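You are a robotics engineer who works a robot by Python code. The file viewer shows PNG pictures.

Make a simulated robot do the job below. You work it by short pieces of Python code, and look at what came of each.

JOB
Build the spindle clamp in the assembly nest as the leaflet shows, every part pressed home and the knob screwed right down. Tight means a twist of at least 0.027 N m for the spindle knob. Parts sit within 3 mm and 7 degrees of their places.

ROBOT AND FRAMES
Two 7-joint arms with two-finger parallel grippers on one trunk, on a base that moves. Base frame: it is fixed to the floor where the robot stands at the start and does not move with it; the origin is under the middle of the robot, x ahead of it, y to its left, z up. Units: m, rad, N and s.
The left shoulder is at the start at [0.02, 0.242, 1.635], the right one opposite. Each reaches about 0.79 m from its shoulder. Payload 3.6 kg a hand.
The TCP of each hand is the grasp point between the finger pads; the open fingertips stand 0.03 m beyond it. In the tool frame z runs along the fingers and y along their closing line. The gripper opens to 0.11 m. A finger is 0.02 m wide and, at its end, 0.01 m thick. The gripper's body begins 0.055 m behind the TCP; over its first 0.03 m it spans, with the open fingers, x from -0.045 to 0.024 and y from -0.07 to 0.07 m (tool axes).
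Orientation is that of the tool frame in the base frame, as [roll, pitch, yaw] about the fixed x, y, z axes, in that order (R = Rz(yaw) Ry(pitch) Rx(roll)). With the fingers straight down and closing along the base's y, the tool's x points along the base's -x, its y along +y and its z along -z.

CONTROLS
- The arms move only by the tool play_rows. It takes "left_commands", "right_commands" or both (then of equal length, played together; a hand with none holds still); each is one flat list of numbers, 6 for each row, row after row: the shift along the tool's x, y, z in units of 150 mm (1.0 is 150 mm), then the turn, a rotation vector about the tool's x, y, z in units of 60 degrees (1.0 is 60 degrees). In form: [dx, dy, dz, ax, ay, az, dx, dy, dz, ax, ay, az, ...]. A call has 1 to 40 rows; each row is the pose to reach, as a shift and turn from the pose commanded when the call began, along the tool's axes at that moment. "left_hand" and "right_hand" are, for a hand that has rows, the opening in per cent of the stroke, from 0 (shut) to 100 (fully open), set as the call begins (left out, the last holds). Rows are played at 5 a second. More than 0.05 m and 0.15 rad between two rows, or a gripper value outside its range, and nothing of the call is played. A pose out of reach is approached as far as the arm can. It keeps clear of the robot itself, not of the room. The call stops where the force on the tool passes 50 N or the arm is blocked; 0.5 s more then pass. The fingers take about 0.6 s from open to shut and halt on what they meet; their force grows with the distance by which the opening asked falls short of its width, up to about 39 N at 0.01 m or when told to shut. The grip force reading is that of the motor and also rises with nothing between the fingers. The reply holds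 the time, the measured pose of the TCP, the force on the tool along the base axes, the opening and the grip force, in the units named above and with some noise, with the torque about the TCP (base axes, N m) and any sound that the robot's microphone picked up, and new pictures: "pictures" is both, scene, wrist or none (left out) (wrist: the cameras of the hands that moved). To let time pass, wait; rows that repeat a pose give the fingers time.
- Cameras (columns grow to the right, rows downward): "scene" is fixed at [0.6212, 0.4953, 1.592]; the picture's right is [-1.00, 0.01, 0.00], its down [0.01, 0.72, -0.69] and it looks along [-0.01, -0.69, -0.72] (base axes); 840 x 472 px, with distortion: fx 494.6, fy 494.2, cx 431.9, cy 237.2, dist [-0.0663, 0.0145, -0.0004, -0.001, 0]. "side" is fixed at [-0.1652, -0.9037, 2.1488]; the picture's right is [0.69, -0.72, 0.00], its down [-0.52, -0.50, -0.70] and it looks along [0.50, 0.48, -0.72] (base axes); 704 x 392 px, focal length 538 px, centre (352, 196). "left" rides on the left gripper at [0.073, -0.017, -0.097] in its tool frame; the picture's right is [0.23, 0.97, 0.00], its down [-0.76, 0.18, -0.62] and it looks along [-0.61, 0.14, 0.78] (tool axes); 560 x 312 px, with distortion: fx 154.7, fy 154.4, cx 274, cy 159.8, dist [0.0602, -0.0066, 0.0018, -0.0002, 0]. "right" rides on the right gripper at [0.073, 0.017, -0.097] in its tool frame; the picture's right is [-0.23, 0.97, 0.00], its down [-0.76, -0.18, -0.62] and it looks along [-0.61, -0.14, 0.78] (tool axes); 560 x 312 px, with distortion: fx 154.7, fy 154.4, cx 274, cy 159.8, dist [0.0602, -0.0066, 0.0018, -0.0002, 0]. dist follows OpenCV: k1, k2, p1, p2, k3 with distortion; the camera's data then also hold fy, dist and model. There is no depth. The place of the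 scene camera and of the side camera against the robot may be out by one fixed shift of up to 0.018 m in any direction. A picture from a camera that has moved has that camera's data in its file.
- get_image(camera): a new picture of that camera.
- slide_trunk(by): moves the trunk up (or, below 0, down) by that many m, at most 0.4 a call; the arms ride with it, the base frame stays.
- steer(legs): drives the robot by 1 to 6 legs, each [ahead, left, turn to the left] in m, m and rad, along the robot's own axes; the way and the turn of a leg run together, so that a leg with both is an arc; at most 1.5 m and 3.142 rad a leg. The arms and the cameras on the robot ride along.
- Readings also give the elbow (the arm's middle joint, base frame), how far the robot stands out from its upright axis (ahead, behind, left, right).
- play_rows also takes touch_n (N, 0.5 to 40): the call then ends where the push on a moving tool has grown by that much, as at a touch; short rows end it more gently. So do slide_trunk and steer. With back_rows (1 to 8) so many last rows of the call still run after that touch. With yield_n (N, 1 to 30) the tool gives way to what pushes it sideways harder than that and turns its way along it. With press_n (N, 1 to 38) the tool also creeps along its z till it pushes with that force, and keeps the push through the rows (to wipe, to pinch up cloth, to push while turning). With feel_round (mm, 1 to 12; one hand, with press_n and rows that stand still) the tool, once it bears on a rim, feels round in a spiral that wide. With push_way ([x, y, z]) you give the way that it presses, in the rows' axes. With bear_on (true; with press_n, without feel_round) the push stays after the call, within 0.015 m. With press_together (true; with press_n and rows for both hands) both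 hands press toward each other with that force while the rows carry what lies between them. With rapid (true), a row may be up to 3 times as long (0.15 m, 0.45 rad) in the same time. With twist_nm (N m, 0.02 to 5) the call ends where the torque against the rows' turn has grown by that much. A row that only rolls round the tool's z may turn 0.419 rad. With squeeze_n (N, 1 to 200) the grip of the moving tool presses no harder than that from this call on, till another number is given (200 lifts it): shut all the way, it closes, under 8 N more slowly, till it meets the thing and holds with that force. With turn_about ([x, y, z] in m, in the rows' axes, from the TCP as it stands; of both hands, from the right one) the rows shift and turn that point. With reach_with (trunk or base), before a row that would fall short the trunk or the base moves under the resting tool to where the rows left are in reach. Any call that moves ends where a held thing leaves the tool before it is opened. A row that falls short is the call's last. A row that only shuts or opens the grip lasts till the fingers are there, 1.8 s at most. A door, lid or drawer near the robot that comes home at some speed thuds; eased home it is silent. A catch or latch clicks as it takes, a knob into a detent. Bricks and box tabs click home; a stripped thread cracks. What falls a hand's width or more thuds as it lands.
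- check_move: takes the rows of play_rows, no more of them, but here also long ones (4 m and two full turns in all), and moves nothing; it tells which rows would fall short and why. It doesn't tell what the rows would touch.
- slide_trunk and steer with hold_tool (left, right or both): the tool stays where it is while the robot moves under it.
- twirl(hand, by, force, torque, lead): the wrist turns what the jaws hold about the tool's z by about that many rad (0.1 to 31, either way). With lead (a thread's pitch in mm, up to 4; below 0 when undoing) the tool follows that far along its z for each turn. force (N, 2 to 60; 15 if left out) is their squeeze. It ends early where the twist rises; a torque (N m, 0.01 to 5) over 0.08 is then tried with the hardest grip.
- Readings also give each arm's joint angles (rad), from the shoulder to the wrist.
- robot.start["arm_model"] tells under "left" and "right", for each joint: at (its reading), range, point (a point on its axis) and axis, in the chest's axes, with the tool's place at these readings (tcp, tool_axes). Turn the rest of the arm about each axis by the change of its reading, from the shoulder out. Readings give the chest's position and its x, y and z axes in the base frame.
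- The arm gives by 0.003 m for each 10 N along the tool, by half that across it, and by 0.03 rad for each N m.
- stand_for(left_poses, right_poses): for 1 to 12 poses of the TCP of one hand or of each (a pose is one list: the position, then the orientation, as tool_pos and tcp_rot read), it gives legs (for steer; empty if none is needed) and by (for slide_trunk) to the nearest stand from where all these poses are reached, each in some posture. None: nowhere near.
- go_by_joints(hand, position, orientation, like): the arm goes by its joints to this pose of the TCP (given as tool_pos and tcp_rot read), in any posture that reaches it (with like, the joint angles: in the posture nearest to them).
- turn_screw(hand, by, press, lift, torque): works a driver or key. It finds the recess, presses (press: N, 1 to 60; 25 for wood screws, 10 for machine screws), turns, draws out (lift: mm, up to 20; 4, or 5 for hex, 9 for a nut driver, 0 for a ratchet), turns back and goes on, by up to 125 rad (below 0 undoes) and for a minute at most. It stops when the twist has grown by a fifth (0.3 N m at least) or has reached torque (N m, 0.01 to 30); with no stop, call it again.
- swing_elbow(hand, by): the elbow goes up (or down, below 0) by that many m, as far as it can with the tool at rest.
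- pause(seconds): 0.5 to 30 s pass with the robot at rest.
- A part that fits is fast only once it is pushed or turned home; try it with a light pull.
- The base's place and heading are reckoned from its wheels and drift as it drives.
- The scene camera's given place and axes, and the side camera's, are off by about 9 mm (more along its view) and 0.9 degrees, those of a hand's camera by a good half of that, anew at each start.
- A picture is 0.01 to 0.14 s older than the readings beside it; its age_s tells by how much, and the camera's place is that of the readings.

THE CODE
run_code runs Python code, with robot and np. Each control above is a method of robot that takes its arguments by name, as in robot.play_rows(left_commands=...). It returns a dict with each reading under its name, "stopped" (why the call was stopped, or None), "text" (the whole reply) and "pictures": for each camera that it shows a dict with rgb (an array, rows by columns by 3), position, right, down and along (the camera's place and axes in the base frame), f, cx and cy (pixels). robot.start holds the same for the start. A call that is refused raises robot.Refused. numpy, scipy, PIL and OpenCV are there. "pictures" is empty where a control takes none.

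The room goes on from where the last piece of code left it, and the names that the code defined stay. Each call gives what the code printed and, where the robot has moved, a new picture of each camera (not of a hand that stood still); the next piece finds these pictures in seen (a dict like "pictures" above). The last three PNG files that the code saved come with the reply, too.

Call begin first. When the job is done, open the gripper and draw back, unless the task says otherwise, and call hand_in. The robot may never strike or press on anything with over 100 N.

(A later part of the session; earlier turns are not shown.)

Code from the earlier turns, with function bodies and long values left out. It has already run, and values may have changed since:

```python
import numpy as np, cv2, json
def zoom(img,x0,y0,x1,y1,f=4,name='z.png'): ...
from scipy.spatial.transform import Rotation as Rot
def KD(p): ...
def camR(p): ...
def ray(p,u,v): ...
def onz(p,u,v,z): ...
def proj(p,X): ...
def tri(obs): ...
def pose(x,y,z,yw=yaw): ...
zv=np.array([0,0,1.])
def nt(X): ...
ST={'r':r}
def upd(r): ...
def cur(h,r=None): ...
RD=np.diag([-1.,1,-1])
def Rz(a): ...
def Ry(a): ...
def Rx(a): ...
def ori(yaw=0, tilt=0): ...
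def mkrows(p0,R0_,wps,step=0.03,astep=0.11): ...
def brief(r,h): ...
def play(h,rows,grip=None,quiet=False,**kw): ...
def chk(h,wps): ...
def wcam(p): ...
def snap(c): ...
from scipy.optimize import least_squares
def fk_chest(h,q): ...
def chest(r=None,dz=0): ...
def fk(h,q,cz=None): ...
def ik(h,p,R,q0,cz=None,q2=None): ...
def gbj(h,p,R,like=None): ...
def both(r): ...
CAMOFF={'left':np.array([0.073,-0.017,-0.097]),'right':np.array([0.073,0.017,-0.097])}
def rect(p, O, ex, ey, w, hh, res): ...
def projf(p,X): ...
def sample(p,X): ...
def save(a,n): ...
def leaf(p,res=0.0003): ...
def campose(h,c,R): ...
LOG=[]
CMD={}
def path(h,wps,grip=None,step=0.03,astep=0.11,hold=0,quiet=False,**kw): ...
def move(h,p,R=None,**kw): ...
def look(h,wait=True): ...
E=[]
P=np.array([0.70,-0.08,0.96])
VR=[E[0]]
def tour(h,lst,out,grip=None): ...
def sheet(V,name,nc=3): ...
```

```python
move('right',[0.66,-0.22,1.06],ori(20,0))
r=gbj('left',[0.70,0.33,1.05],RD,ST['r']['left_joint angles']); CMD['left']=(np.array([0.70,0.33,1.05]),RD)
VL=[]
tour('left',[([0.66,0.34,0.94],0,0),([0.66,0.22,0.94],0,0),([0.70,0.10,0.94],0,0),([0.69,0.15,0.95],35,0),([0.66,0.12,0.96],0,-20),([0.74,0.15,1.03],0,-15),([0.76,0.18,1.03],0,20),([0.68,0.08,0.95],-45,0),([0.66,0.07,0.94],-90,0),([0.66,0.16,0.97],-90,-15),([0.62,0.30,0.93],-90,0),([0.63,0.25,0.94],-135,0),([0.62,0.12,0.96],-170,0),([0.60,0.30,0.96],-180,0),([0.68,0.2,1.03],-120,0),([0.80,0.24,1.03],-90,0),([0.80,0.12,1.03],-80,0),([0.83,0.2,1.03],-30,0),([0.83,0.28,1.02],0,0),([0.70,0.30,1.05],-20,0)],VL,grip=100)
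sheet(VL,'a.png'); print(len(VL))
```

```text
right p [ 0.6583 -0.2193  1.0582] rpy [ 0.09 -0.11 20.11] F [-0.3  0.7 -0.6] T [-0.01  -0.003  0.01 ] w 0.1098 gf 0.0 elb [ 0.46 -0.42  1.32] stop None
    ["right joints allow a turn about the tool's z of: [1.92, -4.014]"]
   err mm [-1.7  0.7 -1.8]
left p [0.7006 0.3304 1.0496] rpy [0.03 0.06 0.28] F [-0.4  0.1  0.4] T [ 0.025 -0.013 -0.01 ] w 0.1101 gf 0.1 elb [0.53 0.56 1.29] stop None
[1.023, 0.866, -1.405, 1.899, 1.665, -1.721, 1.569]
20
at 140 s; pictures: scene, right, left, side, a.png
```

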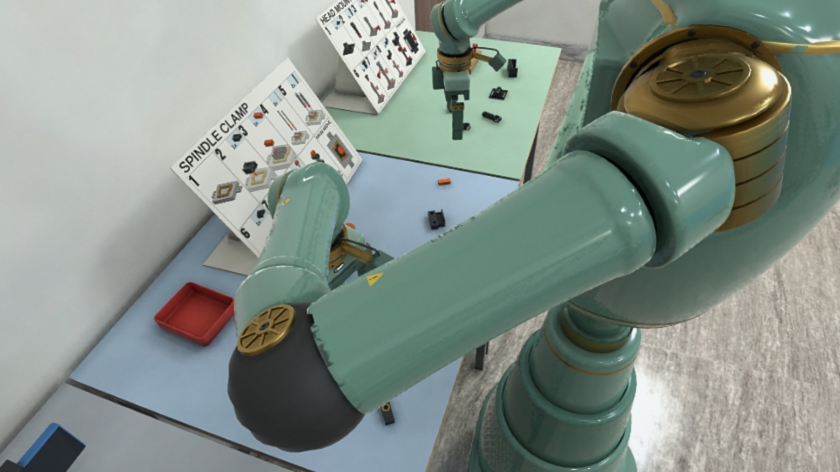

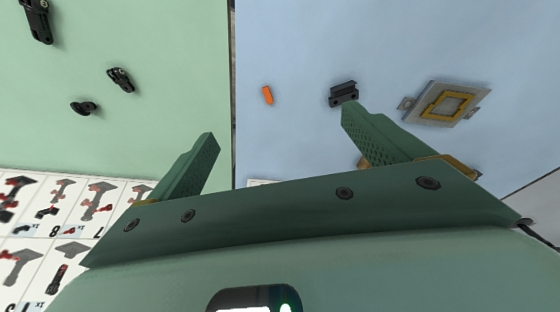

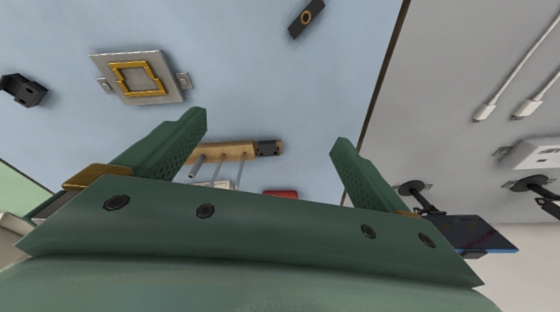

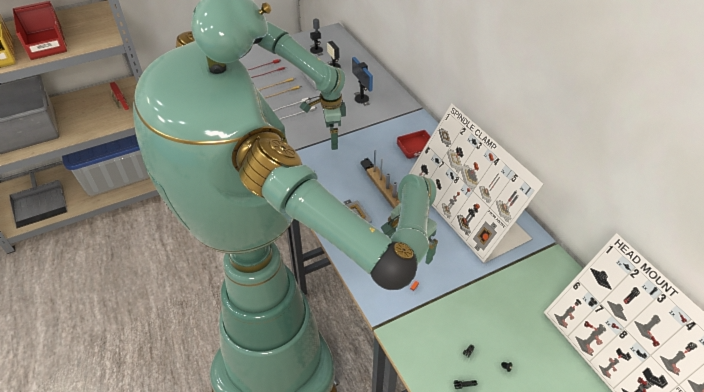

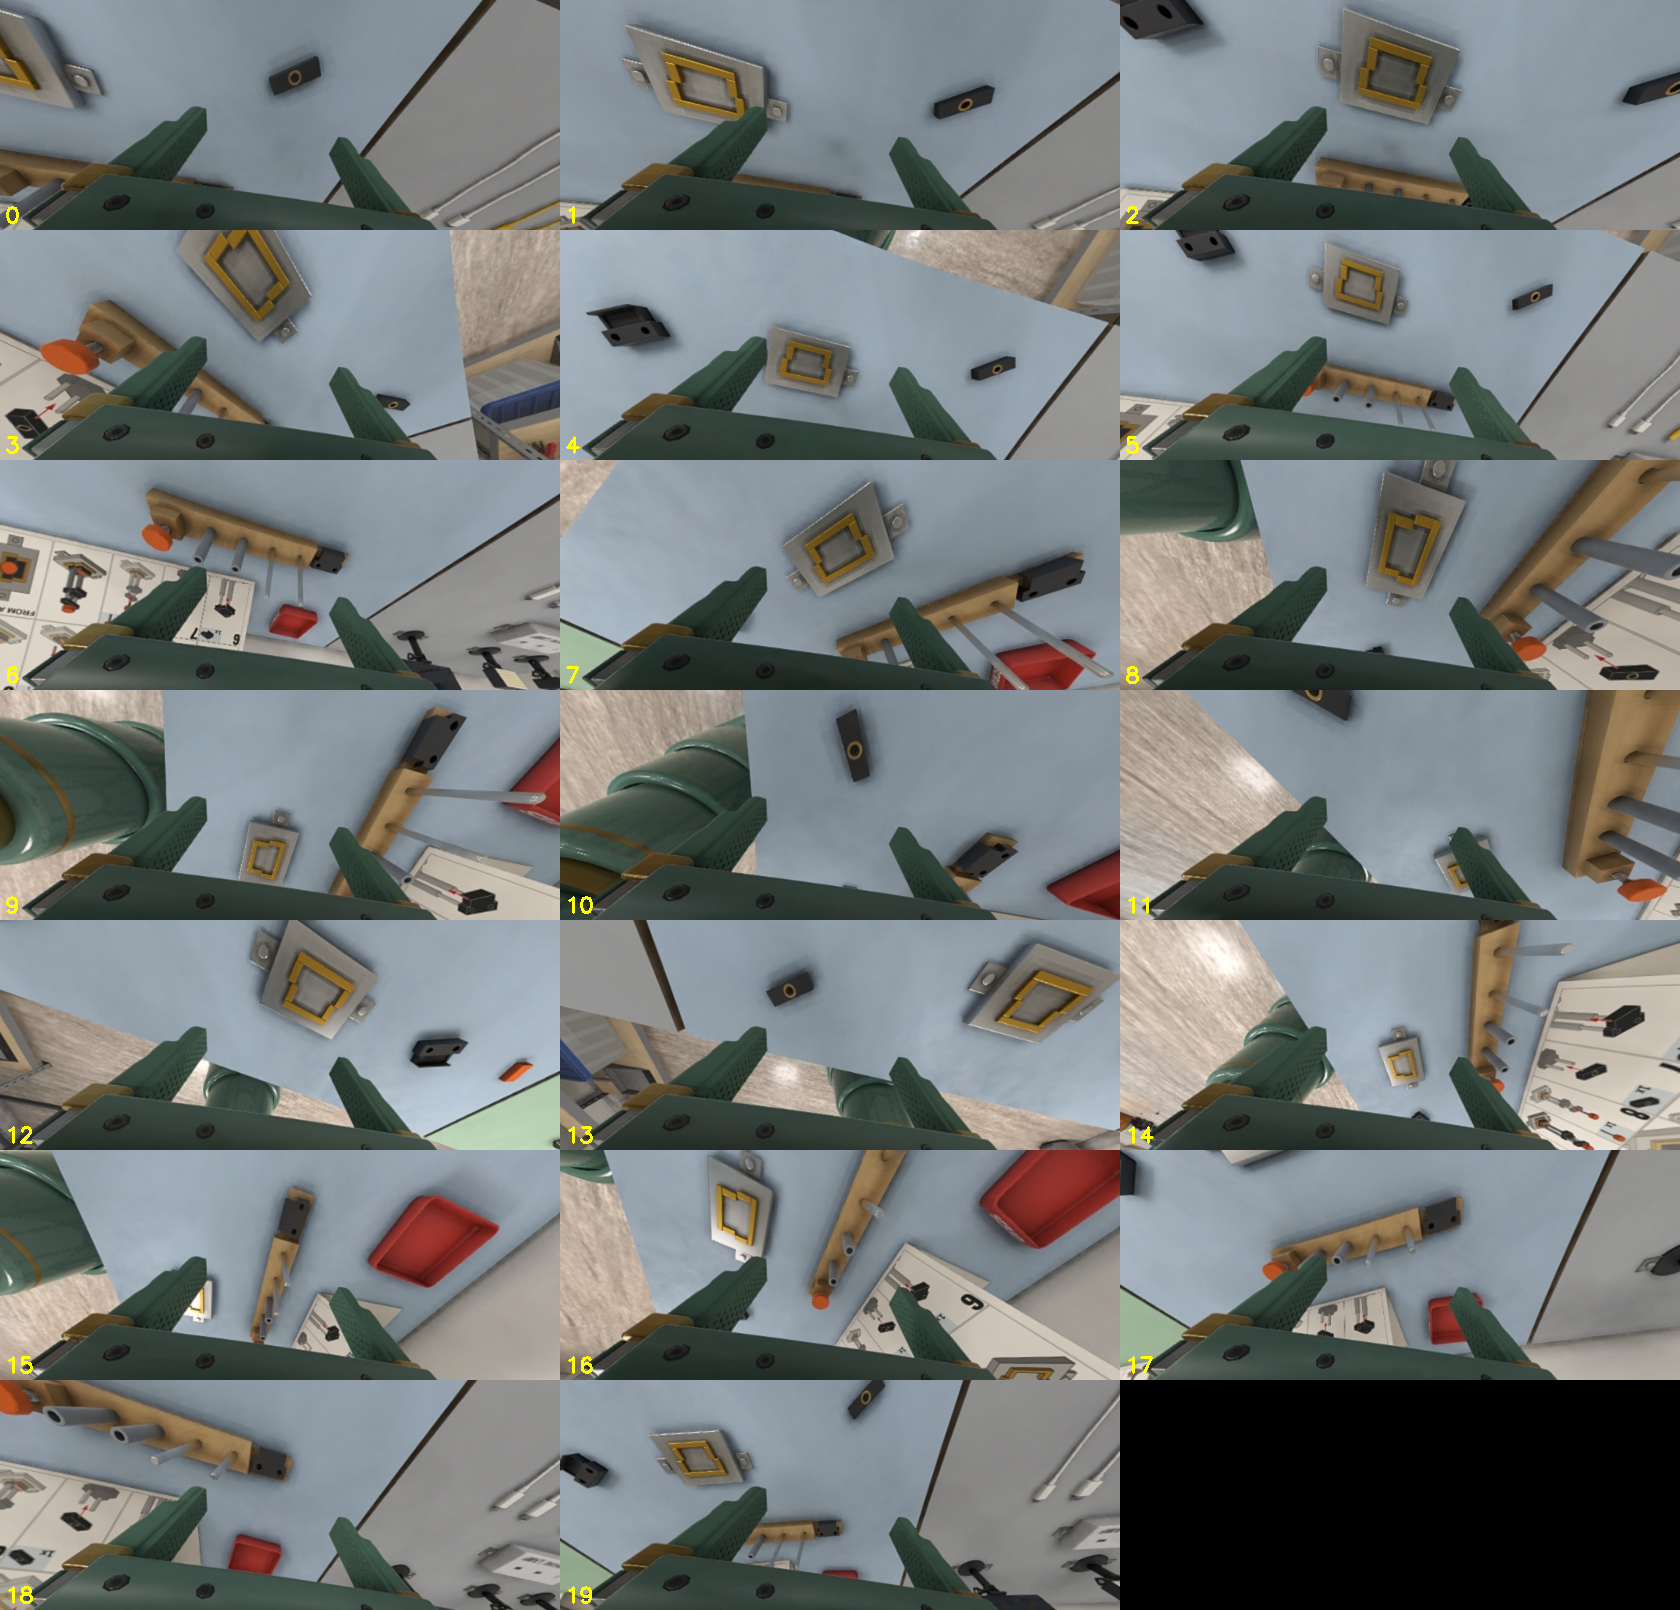

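```python
import pickle
def mount0(V):
    M=np.mean([v['tool'][1].T@camR(v) for v in V],0); U,_,Vt=np.linalg.svd(M); return U@Vt
MR0={'right':mount0(VR),'left':mount0(VL)}
for h,V in (('right',VR),('left',VL)):
    o=np.array([v['tool'][1].T@(v['position']-v['tool'][0]) for v in V]); print(h,o.mean(0),o.std(0))
    o=np.array([Rot.from_matrix(MR0[h].T@v['tool'][1].T@camR(v)).as_rotvec() for v in V]); print(o.std(0))
CAL={'left':np.zeros(6),'right':np.zeros(6)}
def cam(v,cal=None,d=None):
    h=v['hand']; c=CAL[h] if cal is None else cal
    tp,tR=v['tool']
    if d is None: d=v.get('d')
    if d is not None: tp=tp+d[:3]; tR=Rot.from_rotvec(d[3:]).as_matrix()@tR
    q=dict(v); q['position']=tp+tR@(CAMOFF[h]+c[:3]); R=tR@Rot.from_rotvec(c[3:6]).as_matrix()@MR0[h]
    q['right'],q['down'],q['along']=R.T; return q
def T(*obs): return tri([(cam(v),a,b) for v,a,b in obs])
F={}
F['nest']=T((VR[5],260,73),(VR[7],267,62),(VR[9],248,70),(VR[14],226,70))[0]
F['h1']=T((VR[1],317,77),(VR[12],268,100),(VR[13],254,71))
F['h1']=T((VR[1],317,77),(VR[12],246,76),(VR[13],254,71),(VR[3],250,142))[0]
F['h2']=T((VR[1],351,49),(VR[12],268,100),(VR[13],254,99),(VR[3],251,120))[0]
F['ring']=T((VL[0],294,77),(VL[10],294,60),(VL[13],230,70),(VL[2],554,89))[0]
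F['j1']=T((VL[9],311,69),(VL[7],504,126),(VL[17],311,76))[0]
F['j2']=T((VL[9],331,35),(VL[7],519,117),(VL[17],334,69))[0]
F['t1']=T((VL[18],120,54),(VL[17],218,110),(VL[16],289,100),(VL[6],238,107))[0]
F['t2']=T((VL[18],54,35),(VL[16],273,132),(VL[6],199,98))[0]
F['knob']=T((VL[6],156,78),(VL[3],67,128),(VL[16],260,152))[0]
F['pad']=T((VR[1],200,106),(VR[2],239,146),(VR[17],182,60))[0]
for k,v in F.items(): print(k,v)
def top(p,c,half,res):
    # picture with +n up and +t to the left (as the robot sees it)
    n=int(round(half/res)); k=np.arange(-n,n+1)*res
    X=np.zeros((2*n+1,2*n+1,3)); X[...,0]=c[0]-k[:,None]; X[...,1]=c[1]-k[None,:]; X[...,2]=c[2]
    return sample(p,X)
# hand masks
def handmask(V):
    A=np.stack([v['rgb'] for v in V]).astype(float); m=np.median(A,0)
    g=(m[...,1]>m[...,2]+3)&(m[...,1]>m[...,0]+8)
    g=cv2.morphologyEx(g.astype(np.uint8),cv2.MORPH_OPEN,np.ones((3,3)))
    g[:90]=0
    g=np.maximum.accumulate(g,0)
    return cv2.dilate(g,np.ones((5,5)))>0
HM={'right':handmask(VR),'left':handmask(VL)}
def vis(v,X,rad):
    pts=np.array(X)+np.array([[a,b,0] for a in (-rad,0,rad) for b in (-rad,0,rad)])
    u,w=projf(cam(v),pts)
    if (u<2).any() or (u>557).any() or (w<2).any() or (w>309).any(): return False
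    return not HM[v['hand']][w.astype(int),u.astype(int)].any()
def grid(ims,name,nc=8,lab=None,cross=True):
    out=[]
    for i,im in enumerate(ims):
        im=np.clip(im,0,255).astype(np.uint8).copy(); hh,ww=im.shape[:2]
        if cross: cv2.drawMarker(im,(ww//2,hh//2),(255,0,0),cv2.MARKER_CROSS,9,1)
        if lab: cv2.putText(im,str(lab[i]),(2,12),0,0.45,(255,255,0),1)
        out.append(cv2.copyMakeBorder(im,1,1,1,1,cv2.BORDER_CONSTANT))
    nc=min(nc,len(out))
    while len(out)%nc: out.append(out[0]*0)
    save(np.vstack([np.hstack(out[i:i+nc]) for i in range(0,len(out),nc)]),name)
V=VR+VL
idx=[i for i,v in enumerate(V) if vis(v,F['nest'],0.03)]
grid([top(cam(V[i]),F['nest'],0.05,0.0005) for i in idx],'a.png',6,idx)
ims=[];lab=[]
for k in ['h1','h2','ring','j1','j2','t1','t2']:
    for i,v in enumerate(V):
        if vis(v,F[k],0.006): ims.append(top(cam(v),F[k],0.015,0.0003)); lab.append(f'{k} {i}')
grid(ims,'b.png',14,lab)
```

```text
right [ 0.0727  0.0172 -0.0972] [0.0012 0.0007 0.0008]
[0.001  0.0016 0.0015]
left [ 0.0728 -0.0165 -0.0959] [0.0011 0.0008 0.0006]
[0.0013 0.0011 0.0016]
nest [0.6609 0.0931 0.8464]
h1 [ 0.6779 -0.1045  0.8471]
h2 [ 0.6627 -0.0758  0.846 ]
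ring [0.6221 0.3564 0.8582]
j1 [0.7421 0.2353 0.9389]
j2 [0.755  0.2641 0.9181]
t1 [0.808  0.1345 0.9354]
t2 [0.808  0.0864 0.9343]
knob [0.8097 0.0327 0.9169]
pad [ 0.685  -0.2581  0.7973]
at 140 s; pictures: a.png, b.png
```

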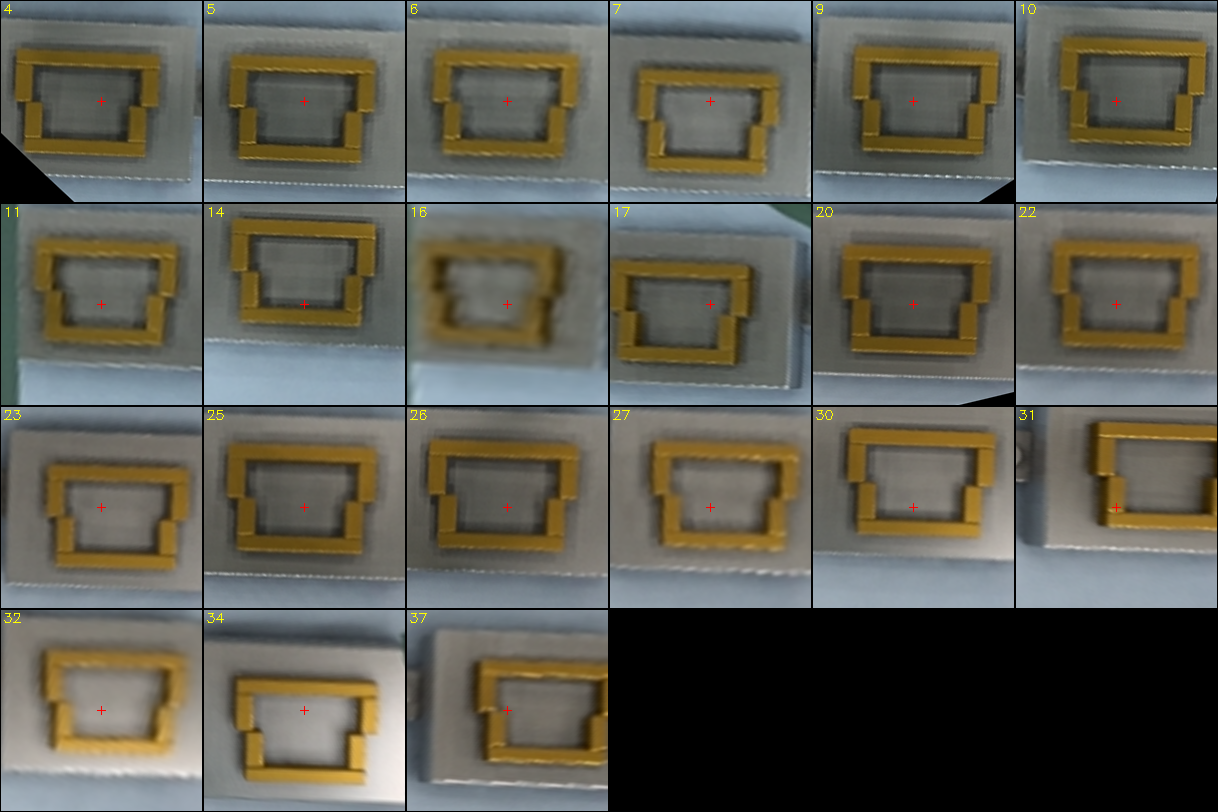

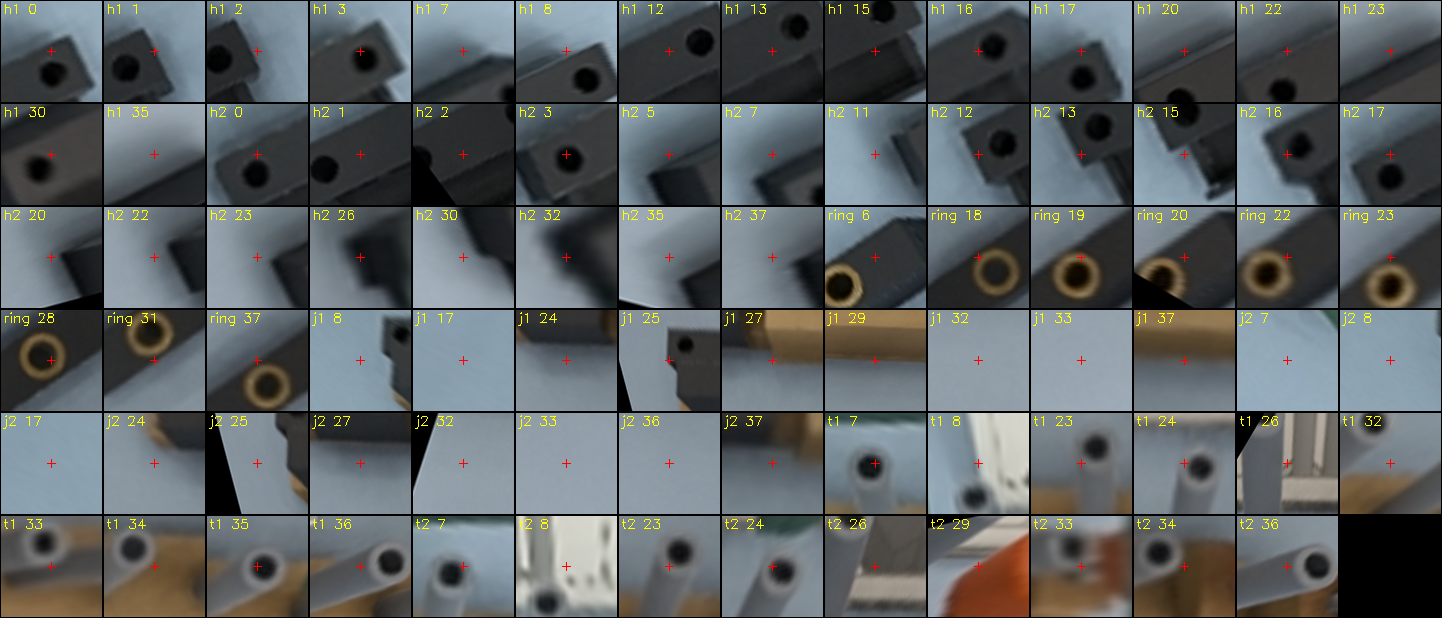

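```python
from scipy import ndimage as ndi
def yel(im): im=im.astype(np.float32); return (im[...,0]+im[...,1])/2-im[...,2]
def yeln(im): im=im.astype(np.float32); return np.clip((im[...,0]-im[...,2])/(im.sum(2)+30),0,1)
def gray(im): return im.astype(np.float32).mean(2)
def peak(S):
    i,j=np.unravel_index(np.argmax(S),S.shape); di=dj=0
    if 0<i<S.shape[0]-1: di=(S[i-1,j]-S[i+1,j])/(2*(S[i-1,j]-2*S[i,j]+S[i+1,j])+1e-12)
    if 0<j<S.shape[1]-1: dj=(S[i,j-1]-S[i,j+1])/(2*(S[i,j-1]-2*S[i,j]+S[i,j+1])+1e-12)
    return i+di,j+dj,S[i,j]
def match(p,X,tmpl,fn,res,search):
    k=tmpl.shape[0]//2; ns=int(round(search/res))
    im=fn(top(p,X,(k+ns)*res,res)); S=cv2.matchTemplate(im.astype(np.float32),tmpl.astype(np.float32),cv2.TM_CCOEFF_NORMED)
    i,j,sc_=peak(S); return np.array(X)+np.array([-(i-ns)*res,-(j-ns)*res,0]),sc_
def disc(r0,r1,res,inv=False):
    k=int(r1/res); yy,xx=np.mgrid[-k:k+1,-k:k+1]*res; return cv2.GaussianBlur((np.hypot(xx,yy)<r0).astype(np.float32),(0,0),0.0005/res)
res=0.0003
THOLE=-disc(0.0035,0.005,res); TRING=disc(0.0065,0.009,res)-disc(0.0045,0.009,res)
def lgray(im): return np.log(gray(im)+8)
F['nest']=np.array([0.660,0.093,0.855]);
F['h1'][2]=0.86;F['h2'][2]=0.86
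def nestc(p,X):
    im=yeln(top(p,X,0.06,0.0005)); m=im>0.12
    lb,n=ndi.label(m); 
    if n==0: return None
    a=ndi.sum(m,lb,range(1,n+1)); m=lb==(np.argmax(a)+1); m=ndi.binary_fill_holes(m)
    if m[0].any() or m[-1].any() or m[:,0].any() or m[:,-1].any(): return None
    i,j=ndi.center_of_mass(m); return np.array(X)+np.array([-(i-120)*0.0005,-(j-120)*0.0005,0])
def collect(search,keys):
    O=[]
    for i,v in enumerate(V):
        p=cam(v)
        for k in keys:
            X=F[k]
            if k=='nest':
                if not vis(v,X,0.033): continue
                Y=nestc(p,X); sc_=1
                if Y is None: continue
            else:
                if not vis(v,X,0.006): continue
                if k=='ring': Y,sc_=match(p,X,TRING,yeln,res,search)
                else: Y,sc_=match(p,X,THOLE,lgray,res,search)
                if sc_<0.75: continue
            u,w=projf(p,Y); O.append((i,k,float(u),float(w)))
    return O
def ba(O,perview=False,ex=None):
    keys=sorted(set(o[1] for o in O)); vi=sorted(set(o[0] for o in O))
    rays={}
    for n_,(i,k,u,w) in enumerate(O):
        K,D=KD(V[i]); a=cv2.undistortPointsIter(np.array([[[u,w]]],float),K,D,None,None,(3,100,1e-9))[0,0]; a=np.r_[a,1]; rays[n_]=a/np.linalg.norm(a)
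    A=np.array([rays[n_] for n_ in range(len(O))])
    TP=np.array([V[o[0]]['tool'][0] for o in O]); TR=np.array([V[o[0]]['tool'][1] for o in O]); isL=np.array([V[o[0]]['hand']=='left' for o in O])
    ki=np.array([keys.index(o[1]) for o in O]); vj=np.array([vi.index(o[0]) for o in O])
    def f(x,full=True):
        c={'right':x[:6],'left':x[6:12]}; Xs=x[12:12+3*len(keys)].reshape(-1,3)
        off=np.where(isL[:,None],CAMOFF['left']+c['left'][:3],CAMOFF['right']+c['right'][:3])
        d=np.where(isL[:,None],A@(Rot.from_rotvec(c['left'][3:]).as_matrix()@MR0['left']).T,A@(Rot.from_rotvec(c['right'][3:]).as_matrix()@MR0['right']).T)
        tp,tR=TP,TR; pri=[]
        if perview:
            D=x[12+3*len(keys):].reshape(-1,6); tp=TP+D[vj,:3]; tR=Rot.from_rotvec(D[vj,3:]).as_matrix()@TR
            pri=(D/np.array([.0005]*3+[.0012]*3)).ravel()
        o=tp+np.einsum('nij,nj->ni',tR,off); d=np.einsum('nij,nj->ni',tR,d)
        e=Xs[ki]-o; dist=np.linalg.norm(e,axis=1); e=np.cross(e,d)
        if not full: return np.linalg.norm(e,axis=1)
        sg=(0.002*dist) if perview else (0.0006+0.002*dist)
        return np.r_[(e/sg[:,None]).ravel(),x[:12]/np.array(([.005]*3+[.01]*3)*2),pri]
    x0=np.r_[CAL['right'],CAL['left'],np.concatenate([F[k] for k in keys]),np.zeros(6*len(vi)) if perview else []]
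    o=least_squares(f,x0,loss='soft_l1',x_scale=0.001)
    x=o.x; CAL['right']=x[:6].copy(); CAL['left']=x[6:12].copy()
    for j,k in enumerate(keys): F[k]=x[12+3*j:15+3*j].copy()
    if perview:
        D=x[12+3*len(keys):].reshape(-1,6)
        for j,i in enumerate(vi): V[i]['d']=D[j]
        print('view corr std',D.std(0))
    e=f(x,False); cov=np.linalg.inv(o.jac.T@o.jac)
    print(len(O),'obs; median mm',np.median(e)*1e3,'max',e.max()*1e3); print(CAL); print('sd',np.sqrt(np.diag(cov))[:12])
    for j,k in enumerate(keys): print(k,F[k],(ki==j).sum(),np.round(np.sqrt(np.diag(cov))[12+3*j:15+3*j]*1e3,2))
    return e
for it,sr in enumerate([0.012,0.005,0.003]):
    O=collect(sr,['nest','h1','h2','ring','t1','t2']); e=ba(O)
grid([top(cam(V[i]),F['nest'],0.05,0.0005) for i in idx],'a.png',6,idx)
grid([top(cam(v),[0.81,0.29,F['h1'][2]],0.05,0.0005) for v in V if vis(v,[0.81,0.29,F['h1'][2]],0.02)],'b.png',6)
```

```text
60 obs; median mm 0.5624286430797407 max 1.5134233053526542
{'left': array([-0.0085,  0.0017,  0.0075, -0.0061, -0.0024,  0.001 ]), 'right': array([-0.0106, -0.0034,  0.0028,  0.001 , -0.0077, -0.0056])}
sd [0.0009 0.0008 0.0013 0.0037 0.0045 0.0025 0.0011 0.0009 0.0013 0.0034 0.0052 0.0025]
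h1 [ 0.6792 -0.104   0.8648] 12 [0.39 0.36 1.39]
h2 [ 0.666  -0.0772  0.8647] 10 [0.4  0.43 1.36]
nest [0.6678 0.0935 0.8642] 20 [0.33 0.33 1.39]
ring [0.6242 0.3513 0.8665] 2 [1.02 0.74 5.96]
t1 [0.8158 0.1332 0.9336] 9 [0.69 0.56 1.33]
t2 [0.8146 0.0881 0.9334] 7 [0.81 0.71 1.45]
65 obs; median mm 0.5607698676814094 max 1.5940415120425642
{'left': array([-0.0081,  0.002 ,  0.0075, -0.0046, -0.0037,  0.0021]), 'right': array([-0.0102, -0.0036,  0.0032, -0.    , -0.0092, -0.0053])}
sd [0.0009 0.0007 0.0012 0.0033 0.0045 0.0025 0.001  0.0008 0.0012 0.0028 0.0047 0.0022]
h1 [ 0.6792 -0.104   0.8642] 13 [0.37 0.37 1.27]
h2 [ 0.6659 -0.0772  0.8643] 11 [0.39 0.39 1.3 ]
nest [0.6677 0.0935 0.8641] 20 [0.31 0.32 1.29]
ring [0.6243 0.3514 0.8656] 2 [1.02 0.73 5.8 ]
t1 [0.8157 0.1331 0.9335] 10 [0.61 0.54 1.21]
t2 [0.8143 0.0881 0.9337] 9 [0.74 0.62 1.32]
64 obs; median mm 0.5663094487761845 max 1.5875454148892278
{'left': array([-0.0081,  0.002 ,  0.0075, -0.0046, -0.0037,  0.0021]), 'right': array([-0.0102, -0.0036,  0.0032,  0.0001, -0.0091, -0.0053])}
sd [0.0009 0.0008 0.0012 0.0036 0.0046 0.0026 0.001  0.0008 0.0012 0.0028 0.0047 0.0022]
h1 [ 0.6792 -0.104   0.8642] 13 [0.37 0.37 1.27]
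h2 [ 0.6659 -0.0772  0.8643] 11 [0.39 0.39 1.31]
nest [0.6677 0.0935 0.8641] 20 [0.31 0.33 1.31]
ring [0.6243 0.3514 0.8656] 2 [1.02 0.73 5.8 ]
t1 [0.8157 0.1331 0.9336] 9 [0.68 0.56 1.3 ]
t2 [0.8143 0.0881 0.9337] 9 [0.74 0.62 1.32]
at 140 s; pictures: a.png, b.png
```

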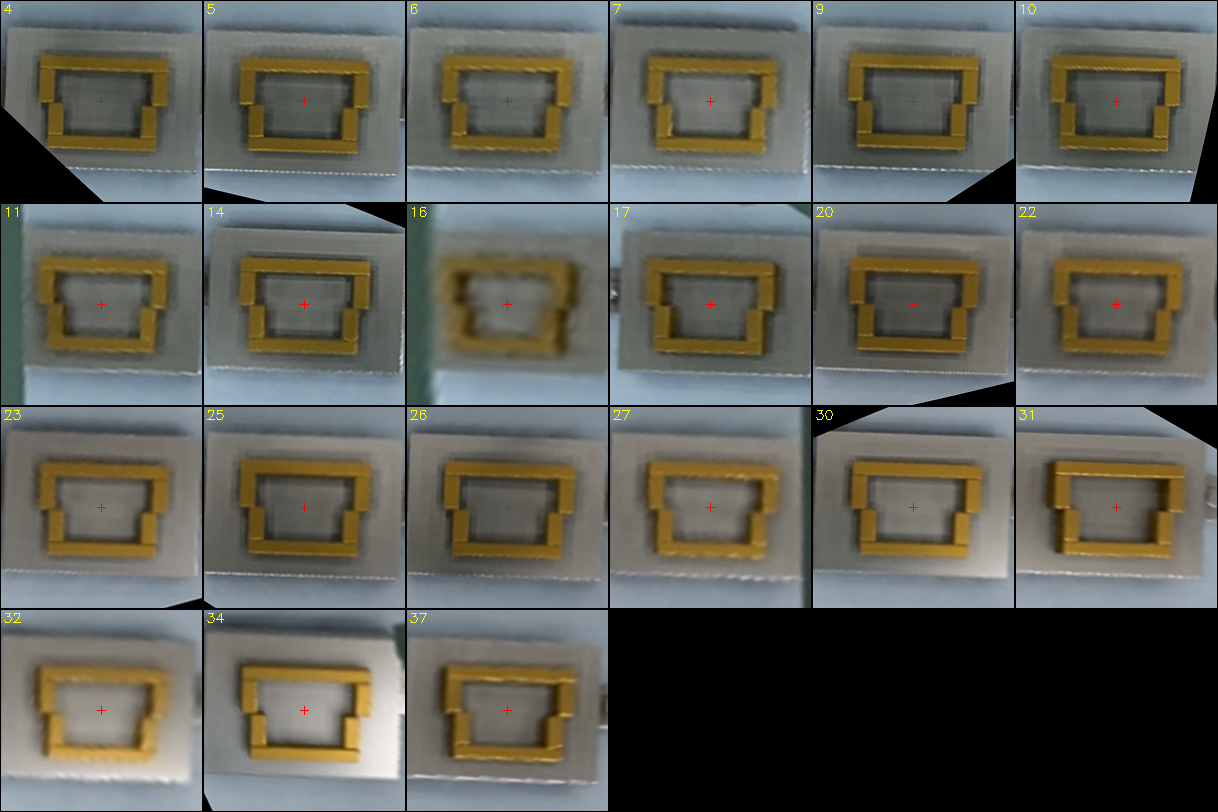

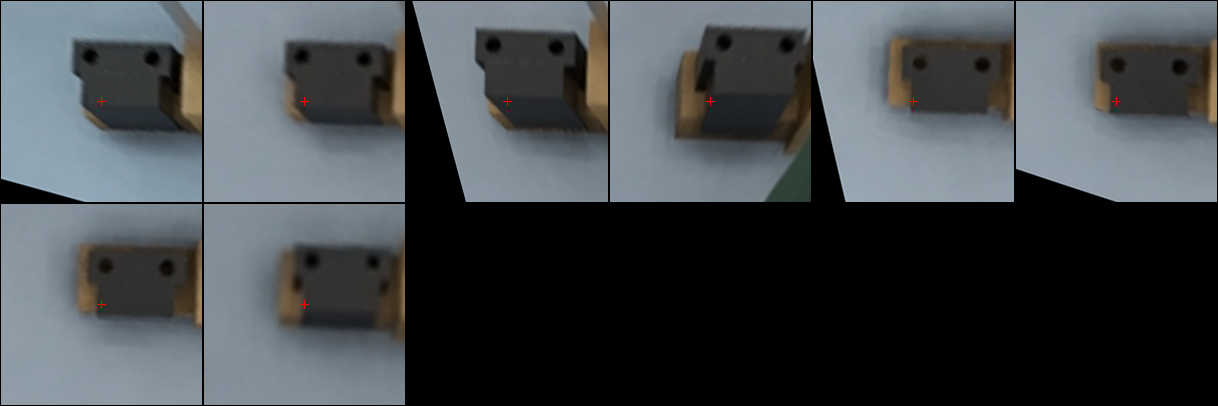

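```python
F['j1']=np.array([0.827,0.257,0.872]);F['j2']=np.array([0.827,0.287,0.872])
TRING=disc(0.0060,0.009,res)-disc(0.0038,0.009,res)
def yelp(im): return np.clip(yel(im),0,None)
# nest sub-templates from the best near-vertical view
ref=cam(V[10]); NK={'n1':(0.020,0.028),'n2':(0.018,-0.030),'n3':(-0.021,0.024),'n4':(-0.023,-0.024)}
NT={}
for k,(a,b) in NK.items():
    F[k]=F['nest']+np.array([a,b,0]); 
    NT[k]=np.mean([yeln(top(cam(V[i]),F[k],0.012,res)) for i in (5,9,10,14,20,25,26,30)],0)
def collect(search,keys):
    O=[]
    for i,v in enumerate(V):
        p=cam(v)
        for k in keys:
            X=F[k]
            if k in NT:
                if not vis(v,X,0.012): continue
                Y,sc_=match(p,X,NT[k],yeln,res,search)
            else:
                if not vis(v,X,0.005): continue
                if k=='ring': Y,sc_=match(p,X,TRING,yelp,res,search)
                else: Y,sc_=match(p,X,THOLE,lgray,res,search)
            if sc_<(0.6 if k=='ring' else 0.75): continue
            u,w=projf(p,Y); O.append((i,k,float(u),float(w)))
    return O
keys=['n1','n2','n3','n4','h1','h2','ring','t1','t2','j1','j2']
O=collect(0.008,keys); e=ba(O)
O=collect(0.003,keys); e=ba(O,True)
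O=collect(0.003,keys); e=ba(O,True)
def drawtool(v,w,f=4,box=(150,70,400,200),extra=[]):
    p=cam(v,d=np.zeros(6)); tp,tR=v['tool']; x0,y0,x1,y1=box
    im=cv2.resize(v['rgb'][y0:y1,x0:x1],None,fx=f,fy=f,interpolation=cv2.INTER_CUBIC)
    def P_(a): u,w_=projf(p,tp+tR@np.array(a)); return (int(round((u-x0+.5)*f-.5)),int(round((w_-y0+.5)*f-.5)))
    for sg in (-1,1):
        pts=[(0.01,sg*w/2,-0.02),(0.01,sg*w/2,0.03),(-0.01,sg*w/2,0.03),(-0.01,sg*w/2,-0.02)]
        for a,b in zip(pts,pts[1:]): cv2.line(im,P_(a),P_(b),(255,0,0),1)
        cv2.line(im,P_((0.01,sg*w/2,0.03)),P_((0.01,sg*(w/2+0.01),0.03)),(255,0,0),1)
    for a,b in extra: cv2.line(im,P_(a),P_(b),(255,255,0),1)
    return im
save(np.vstack([drawtool(VR[1],0.11,6),drawtool(VL[0],0.11,6)]),'a.png')
```

```text
163 obs; median mm 0.5855613442511748 max 1.7305882565018296
{'left': array([-0.0076,  0.0019,  0.0076, -0.0056, -0.0062,  0.0019]), 'right': array([-0.0093, -0.0034,  0.0034,  0.0003, -0.0137, -0.0034])}
sd [0.0007 0.0005 0.0008 0.0022 0.0033 0.0016 0.0005 0.0005 0.0008 0.0018 0.0025 0.0013]
h1 [ 0.6791 -0.104   0.8641] 13 [0.36 0.39 1.07]
h2 [ 0.6659 -0.0772  0.8639] 13 [0.35 0.38 0.99]
j1 [0.8259 0.2574 0.8725] 10 [0.7  0.46 1.14]
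j2 [0.8268 0.2874 0.8727] 9 [0.72 0.5  1.16]
n1 [0.6876 0.1215 0.8638] 21 [0.29 0.29 1.01]
n2 [0.6854 0.0633 0.8639] 24 [0.28 0.29 0.87]
n3 [0.6467 0.1173 0.8636] 21 [0.27 0.29 1.04]
n4 [0.6447 0.0693 0.8638] 23 [0.27 0.29 0.91]
ring [0.6243 0.3518 0.8615] 9 [0.43 0.62 1.19]
t1 [0.8158 0.1332 0.9338] 11 [0.57 0.46 0.95]
t2 [0.8144 0.0882 0.9337] 9 [0.69 0.6  1.09]
view corr std [0.0004 0.0004 0.0003 0.0002 0.0002 0.0003]
164 obs; median mm 0.18283285420720644 max 1.1249376183360424
{'left': array([-0.0077,  0.002 ,  0.0074, -0.0053, -0.0054,  0.0026]), 'right': array([-0.0091, -0.0035,  0.0036, -0.0003, -0.0152, -0.0032])}
sd [0.0006 0.0004 0.0008 0.0017 0.0028 0.0013 0.0004 0.0004 0.0008 0.0013 0.002  0.0011]
h1 [ 0.6793 -0.1039  0.8639] 13 [0.26 0.27 0.88]
h2 [ 0.6661 -0.077   0.8639] 13 [0.25 0.26 0.83]
j1 [0.8262 0.2575 0.8723] 10 [0.43 0.33 0.94]
j2 [0.8271 0.2874 0.8725] 9 [0.45 0.36 0.96]
n1 [0.6876 0.1213 0.8641] 21 [0.19 0.2  0.86]
n2 [0.6854 0.0633 0.8642] 24 [0.19 0.2  0.82]
n3 [0.6467 0.1173 0.864 ] 22 [0.18 0.2  0.86]
n4 [0.6447 0.0694 0.8642] 23 [0.19 0.21 0.85]
ring [0.6243 0.3517 0.8619] 9 [0.31 0.4  0.95]
t1 [0.8158 0.1332 0.934 ] 11 [0.35 0.3  0.83]
t2 [0.8144 0.0882 0.934 ] 9 [0.4  0.36 0.87]
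view corr std [0.0004 0.0004 0.0003 0.0002 0.0002 0.0003]
164 obs; median mm 0.18351995645148794 max 1.1142199609207373
{'left': array([-0.0077,  0.002 ,  0.0074, -0.0054, -0.0054,  0.0025]), 'right': array([-0.0091, -0.0035,  0.0036, -0.0004, -0.0153, -0.0032])}
sd [0.0006 0.0004 0.0008 0.0017 0.0028 0.0013 0.0004 0.0004 0.0008 0.0013 0.002  0.0011]
h1 [ 0.6793 -0.1039  0.8639] 13 [0.26 0.27 0.88]
h2 [ 0.6661 -0.077   0.8639] 13 [0.25 0.26 0.83]
j1 [0.8262 0.2575 0.8723] 10 [0.43 0.33 0.94]
j2 [0.8271 0.2874 0.8725] 9 [0.45 0.36 0.96]
n1 [0.6876 0.1213 0.8641] 21 [0.19 0.2  0.86]
n2 [0.6854 0.0633 0.8642] 24 [0.19 0.2  0.82]
n3 [0.6467 0.1173 0.864 ] 22 [0.18 0.2  0.86]
n4 [0.6447 0.0694 0.8642] 23 [0.19 0.21 0.85]
ring [0.6243 0.3517 0.8619] 9 [0.31 0.4  0.95]
t1 [0.8158 0.1332 0.934 ] 11 [0.35 0.3  0.83]
t2 [0.8144 0.0882 0.934 ] 9 [0.4  0.36 0.87]
at 140 s; pictures: a.png
```

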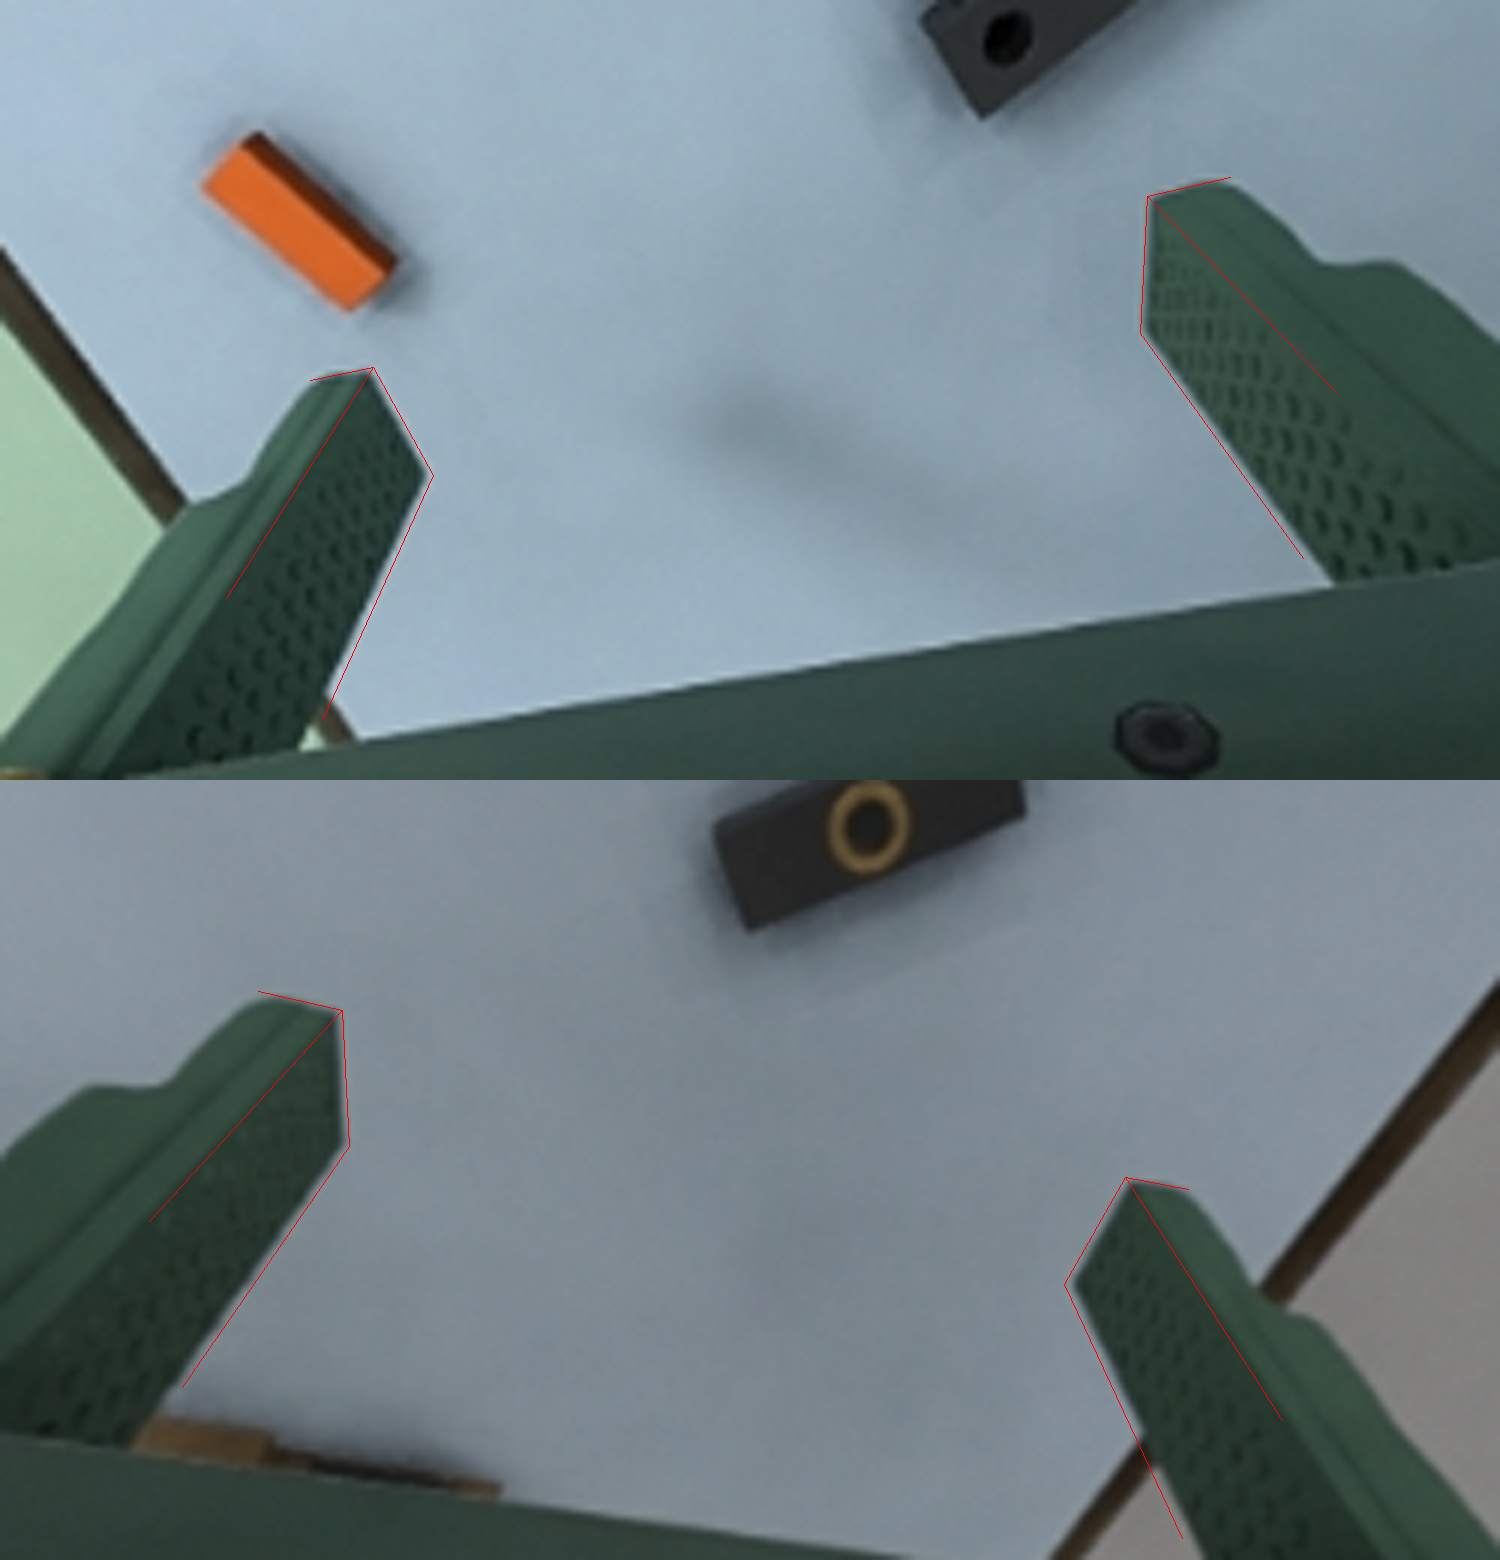

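```python
def topr(p,c,half,res,yaw=0):
    n=int(round(half/res)); k=np.arange(-n,n+1)*res; R=Rz(yaw)
    X=np.array(c)+(-k[:,None,None])*R[:,0]+(-k[None,:,None])*R[:,1]
    return sample(p,X)
def ticks(im,res,step=0.005):
    im=np.clip(im,0,255).astype(np.uint8).copy(); hh,ww=im.shape[:2]; cy,cx=hh//2,ww//2
    for a in range(-40,41):
        for b in range(-40,41):
            x=int(round(cx+a*step/res)); y=int(round(cy+b*step/res))
            if 0<=x<ww and 0<=y<hh: cv2.circle(im,(x,y),2 if (a==0 and b==0) else 1,(255,0,0) if (a==0 or b==0) else (0,255,255),-1)
    return im
def gam(im,g=0.55): return 255*(np.clip(im,0,255)/255.)**g
def avg(ids,c,half,res,yaw=0): return np.mean([topr(cam(V[i]),c,half,res,yaw).astype(float) for i in ids],0)
nc_=np.array([0.6677,0.0935,0.865])
a=ticks(avg((5,9,10,14,20,25,26,30),nc_,0.04,0.0001,-2),0.0001)
hb=(F['h1']+F['h2'])/2; d=F['h2']-F['h1']; yb=np.degrees(np.arctan2(-d[0],d[1])); print(hb,yb)
b=ticks(gam(avg((0,1,3,12,13,15,17),hb,0.04,0.0001,yb)),0.0001)
save(np.hstack([a,b]),'a.png')
def virt(p,X,half,n=150,up=zv):
    o=p['position']; d=np.array(X)-o; d/=np.linalg.norm(d); rr=np.cross(d,up); 
    if np.linalg.norm(rr)<1e-3: rr=np.array([0,-1.,0])
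    rr/=np.linalg.norm(rr); dn=np.cross(d,rr); k=np.linspace(-half,half,2*n+1)
    return sample(p,np.array(X)+k[None,:,None]*rr+k[:,None,None]*dn)
Xb=hb+np.array([-0.008,-0.004,-0.005])
ids=[i for i,v in enumerate(V) if vis(v,Xb,0.012)]
grid([gam(virt(cam(V[i]),Xb,0.04)) for i in ids],'b.png',5,ids,False)
Xj=(F['j1']+F['j2'])/2+np.array([-0.008,0,-0.005])
ids=[i for i,v in enumerate(V) if vis(v,Xj,0.012)]
grid([gam(virt(cam(V[i]),Xj,0.04)) for i in ids],'c.png',5,ids,False)
```

```text
[ 0.6727 -0.0904  0.8639] 26.115605843672295
at 140 s; pictures: a.png, b.png, c.png
```

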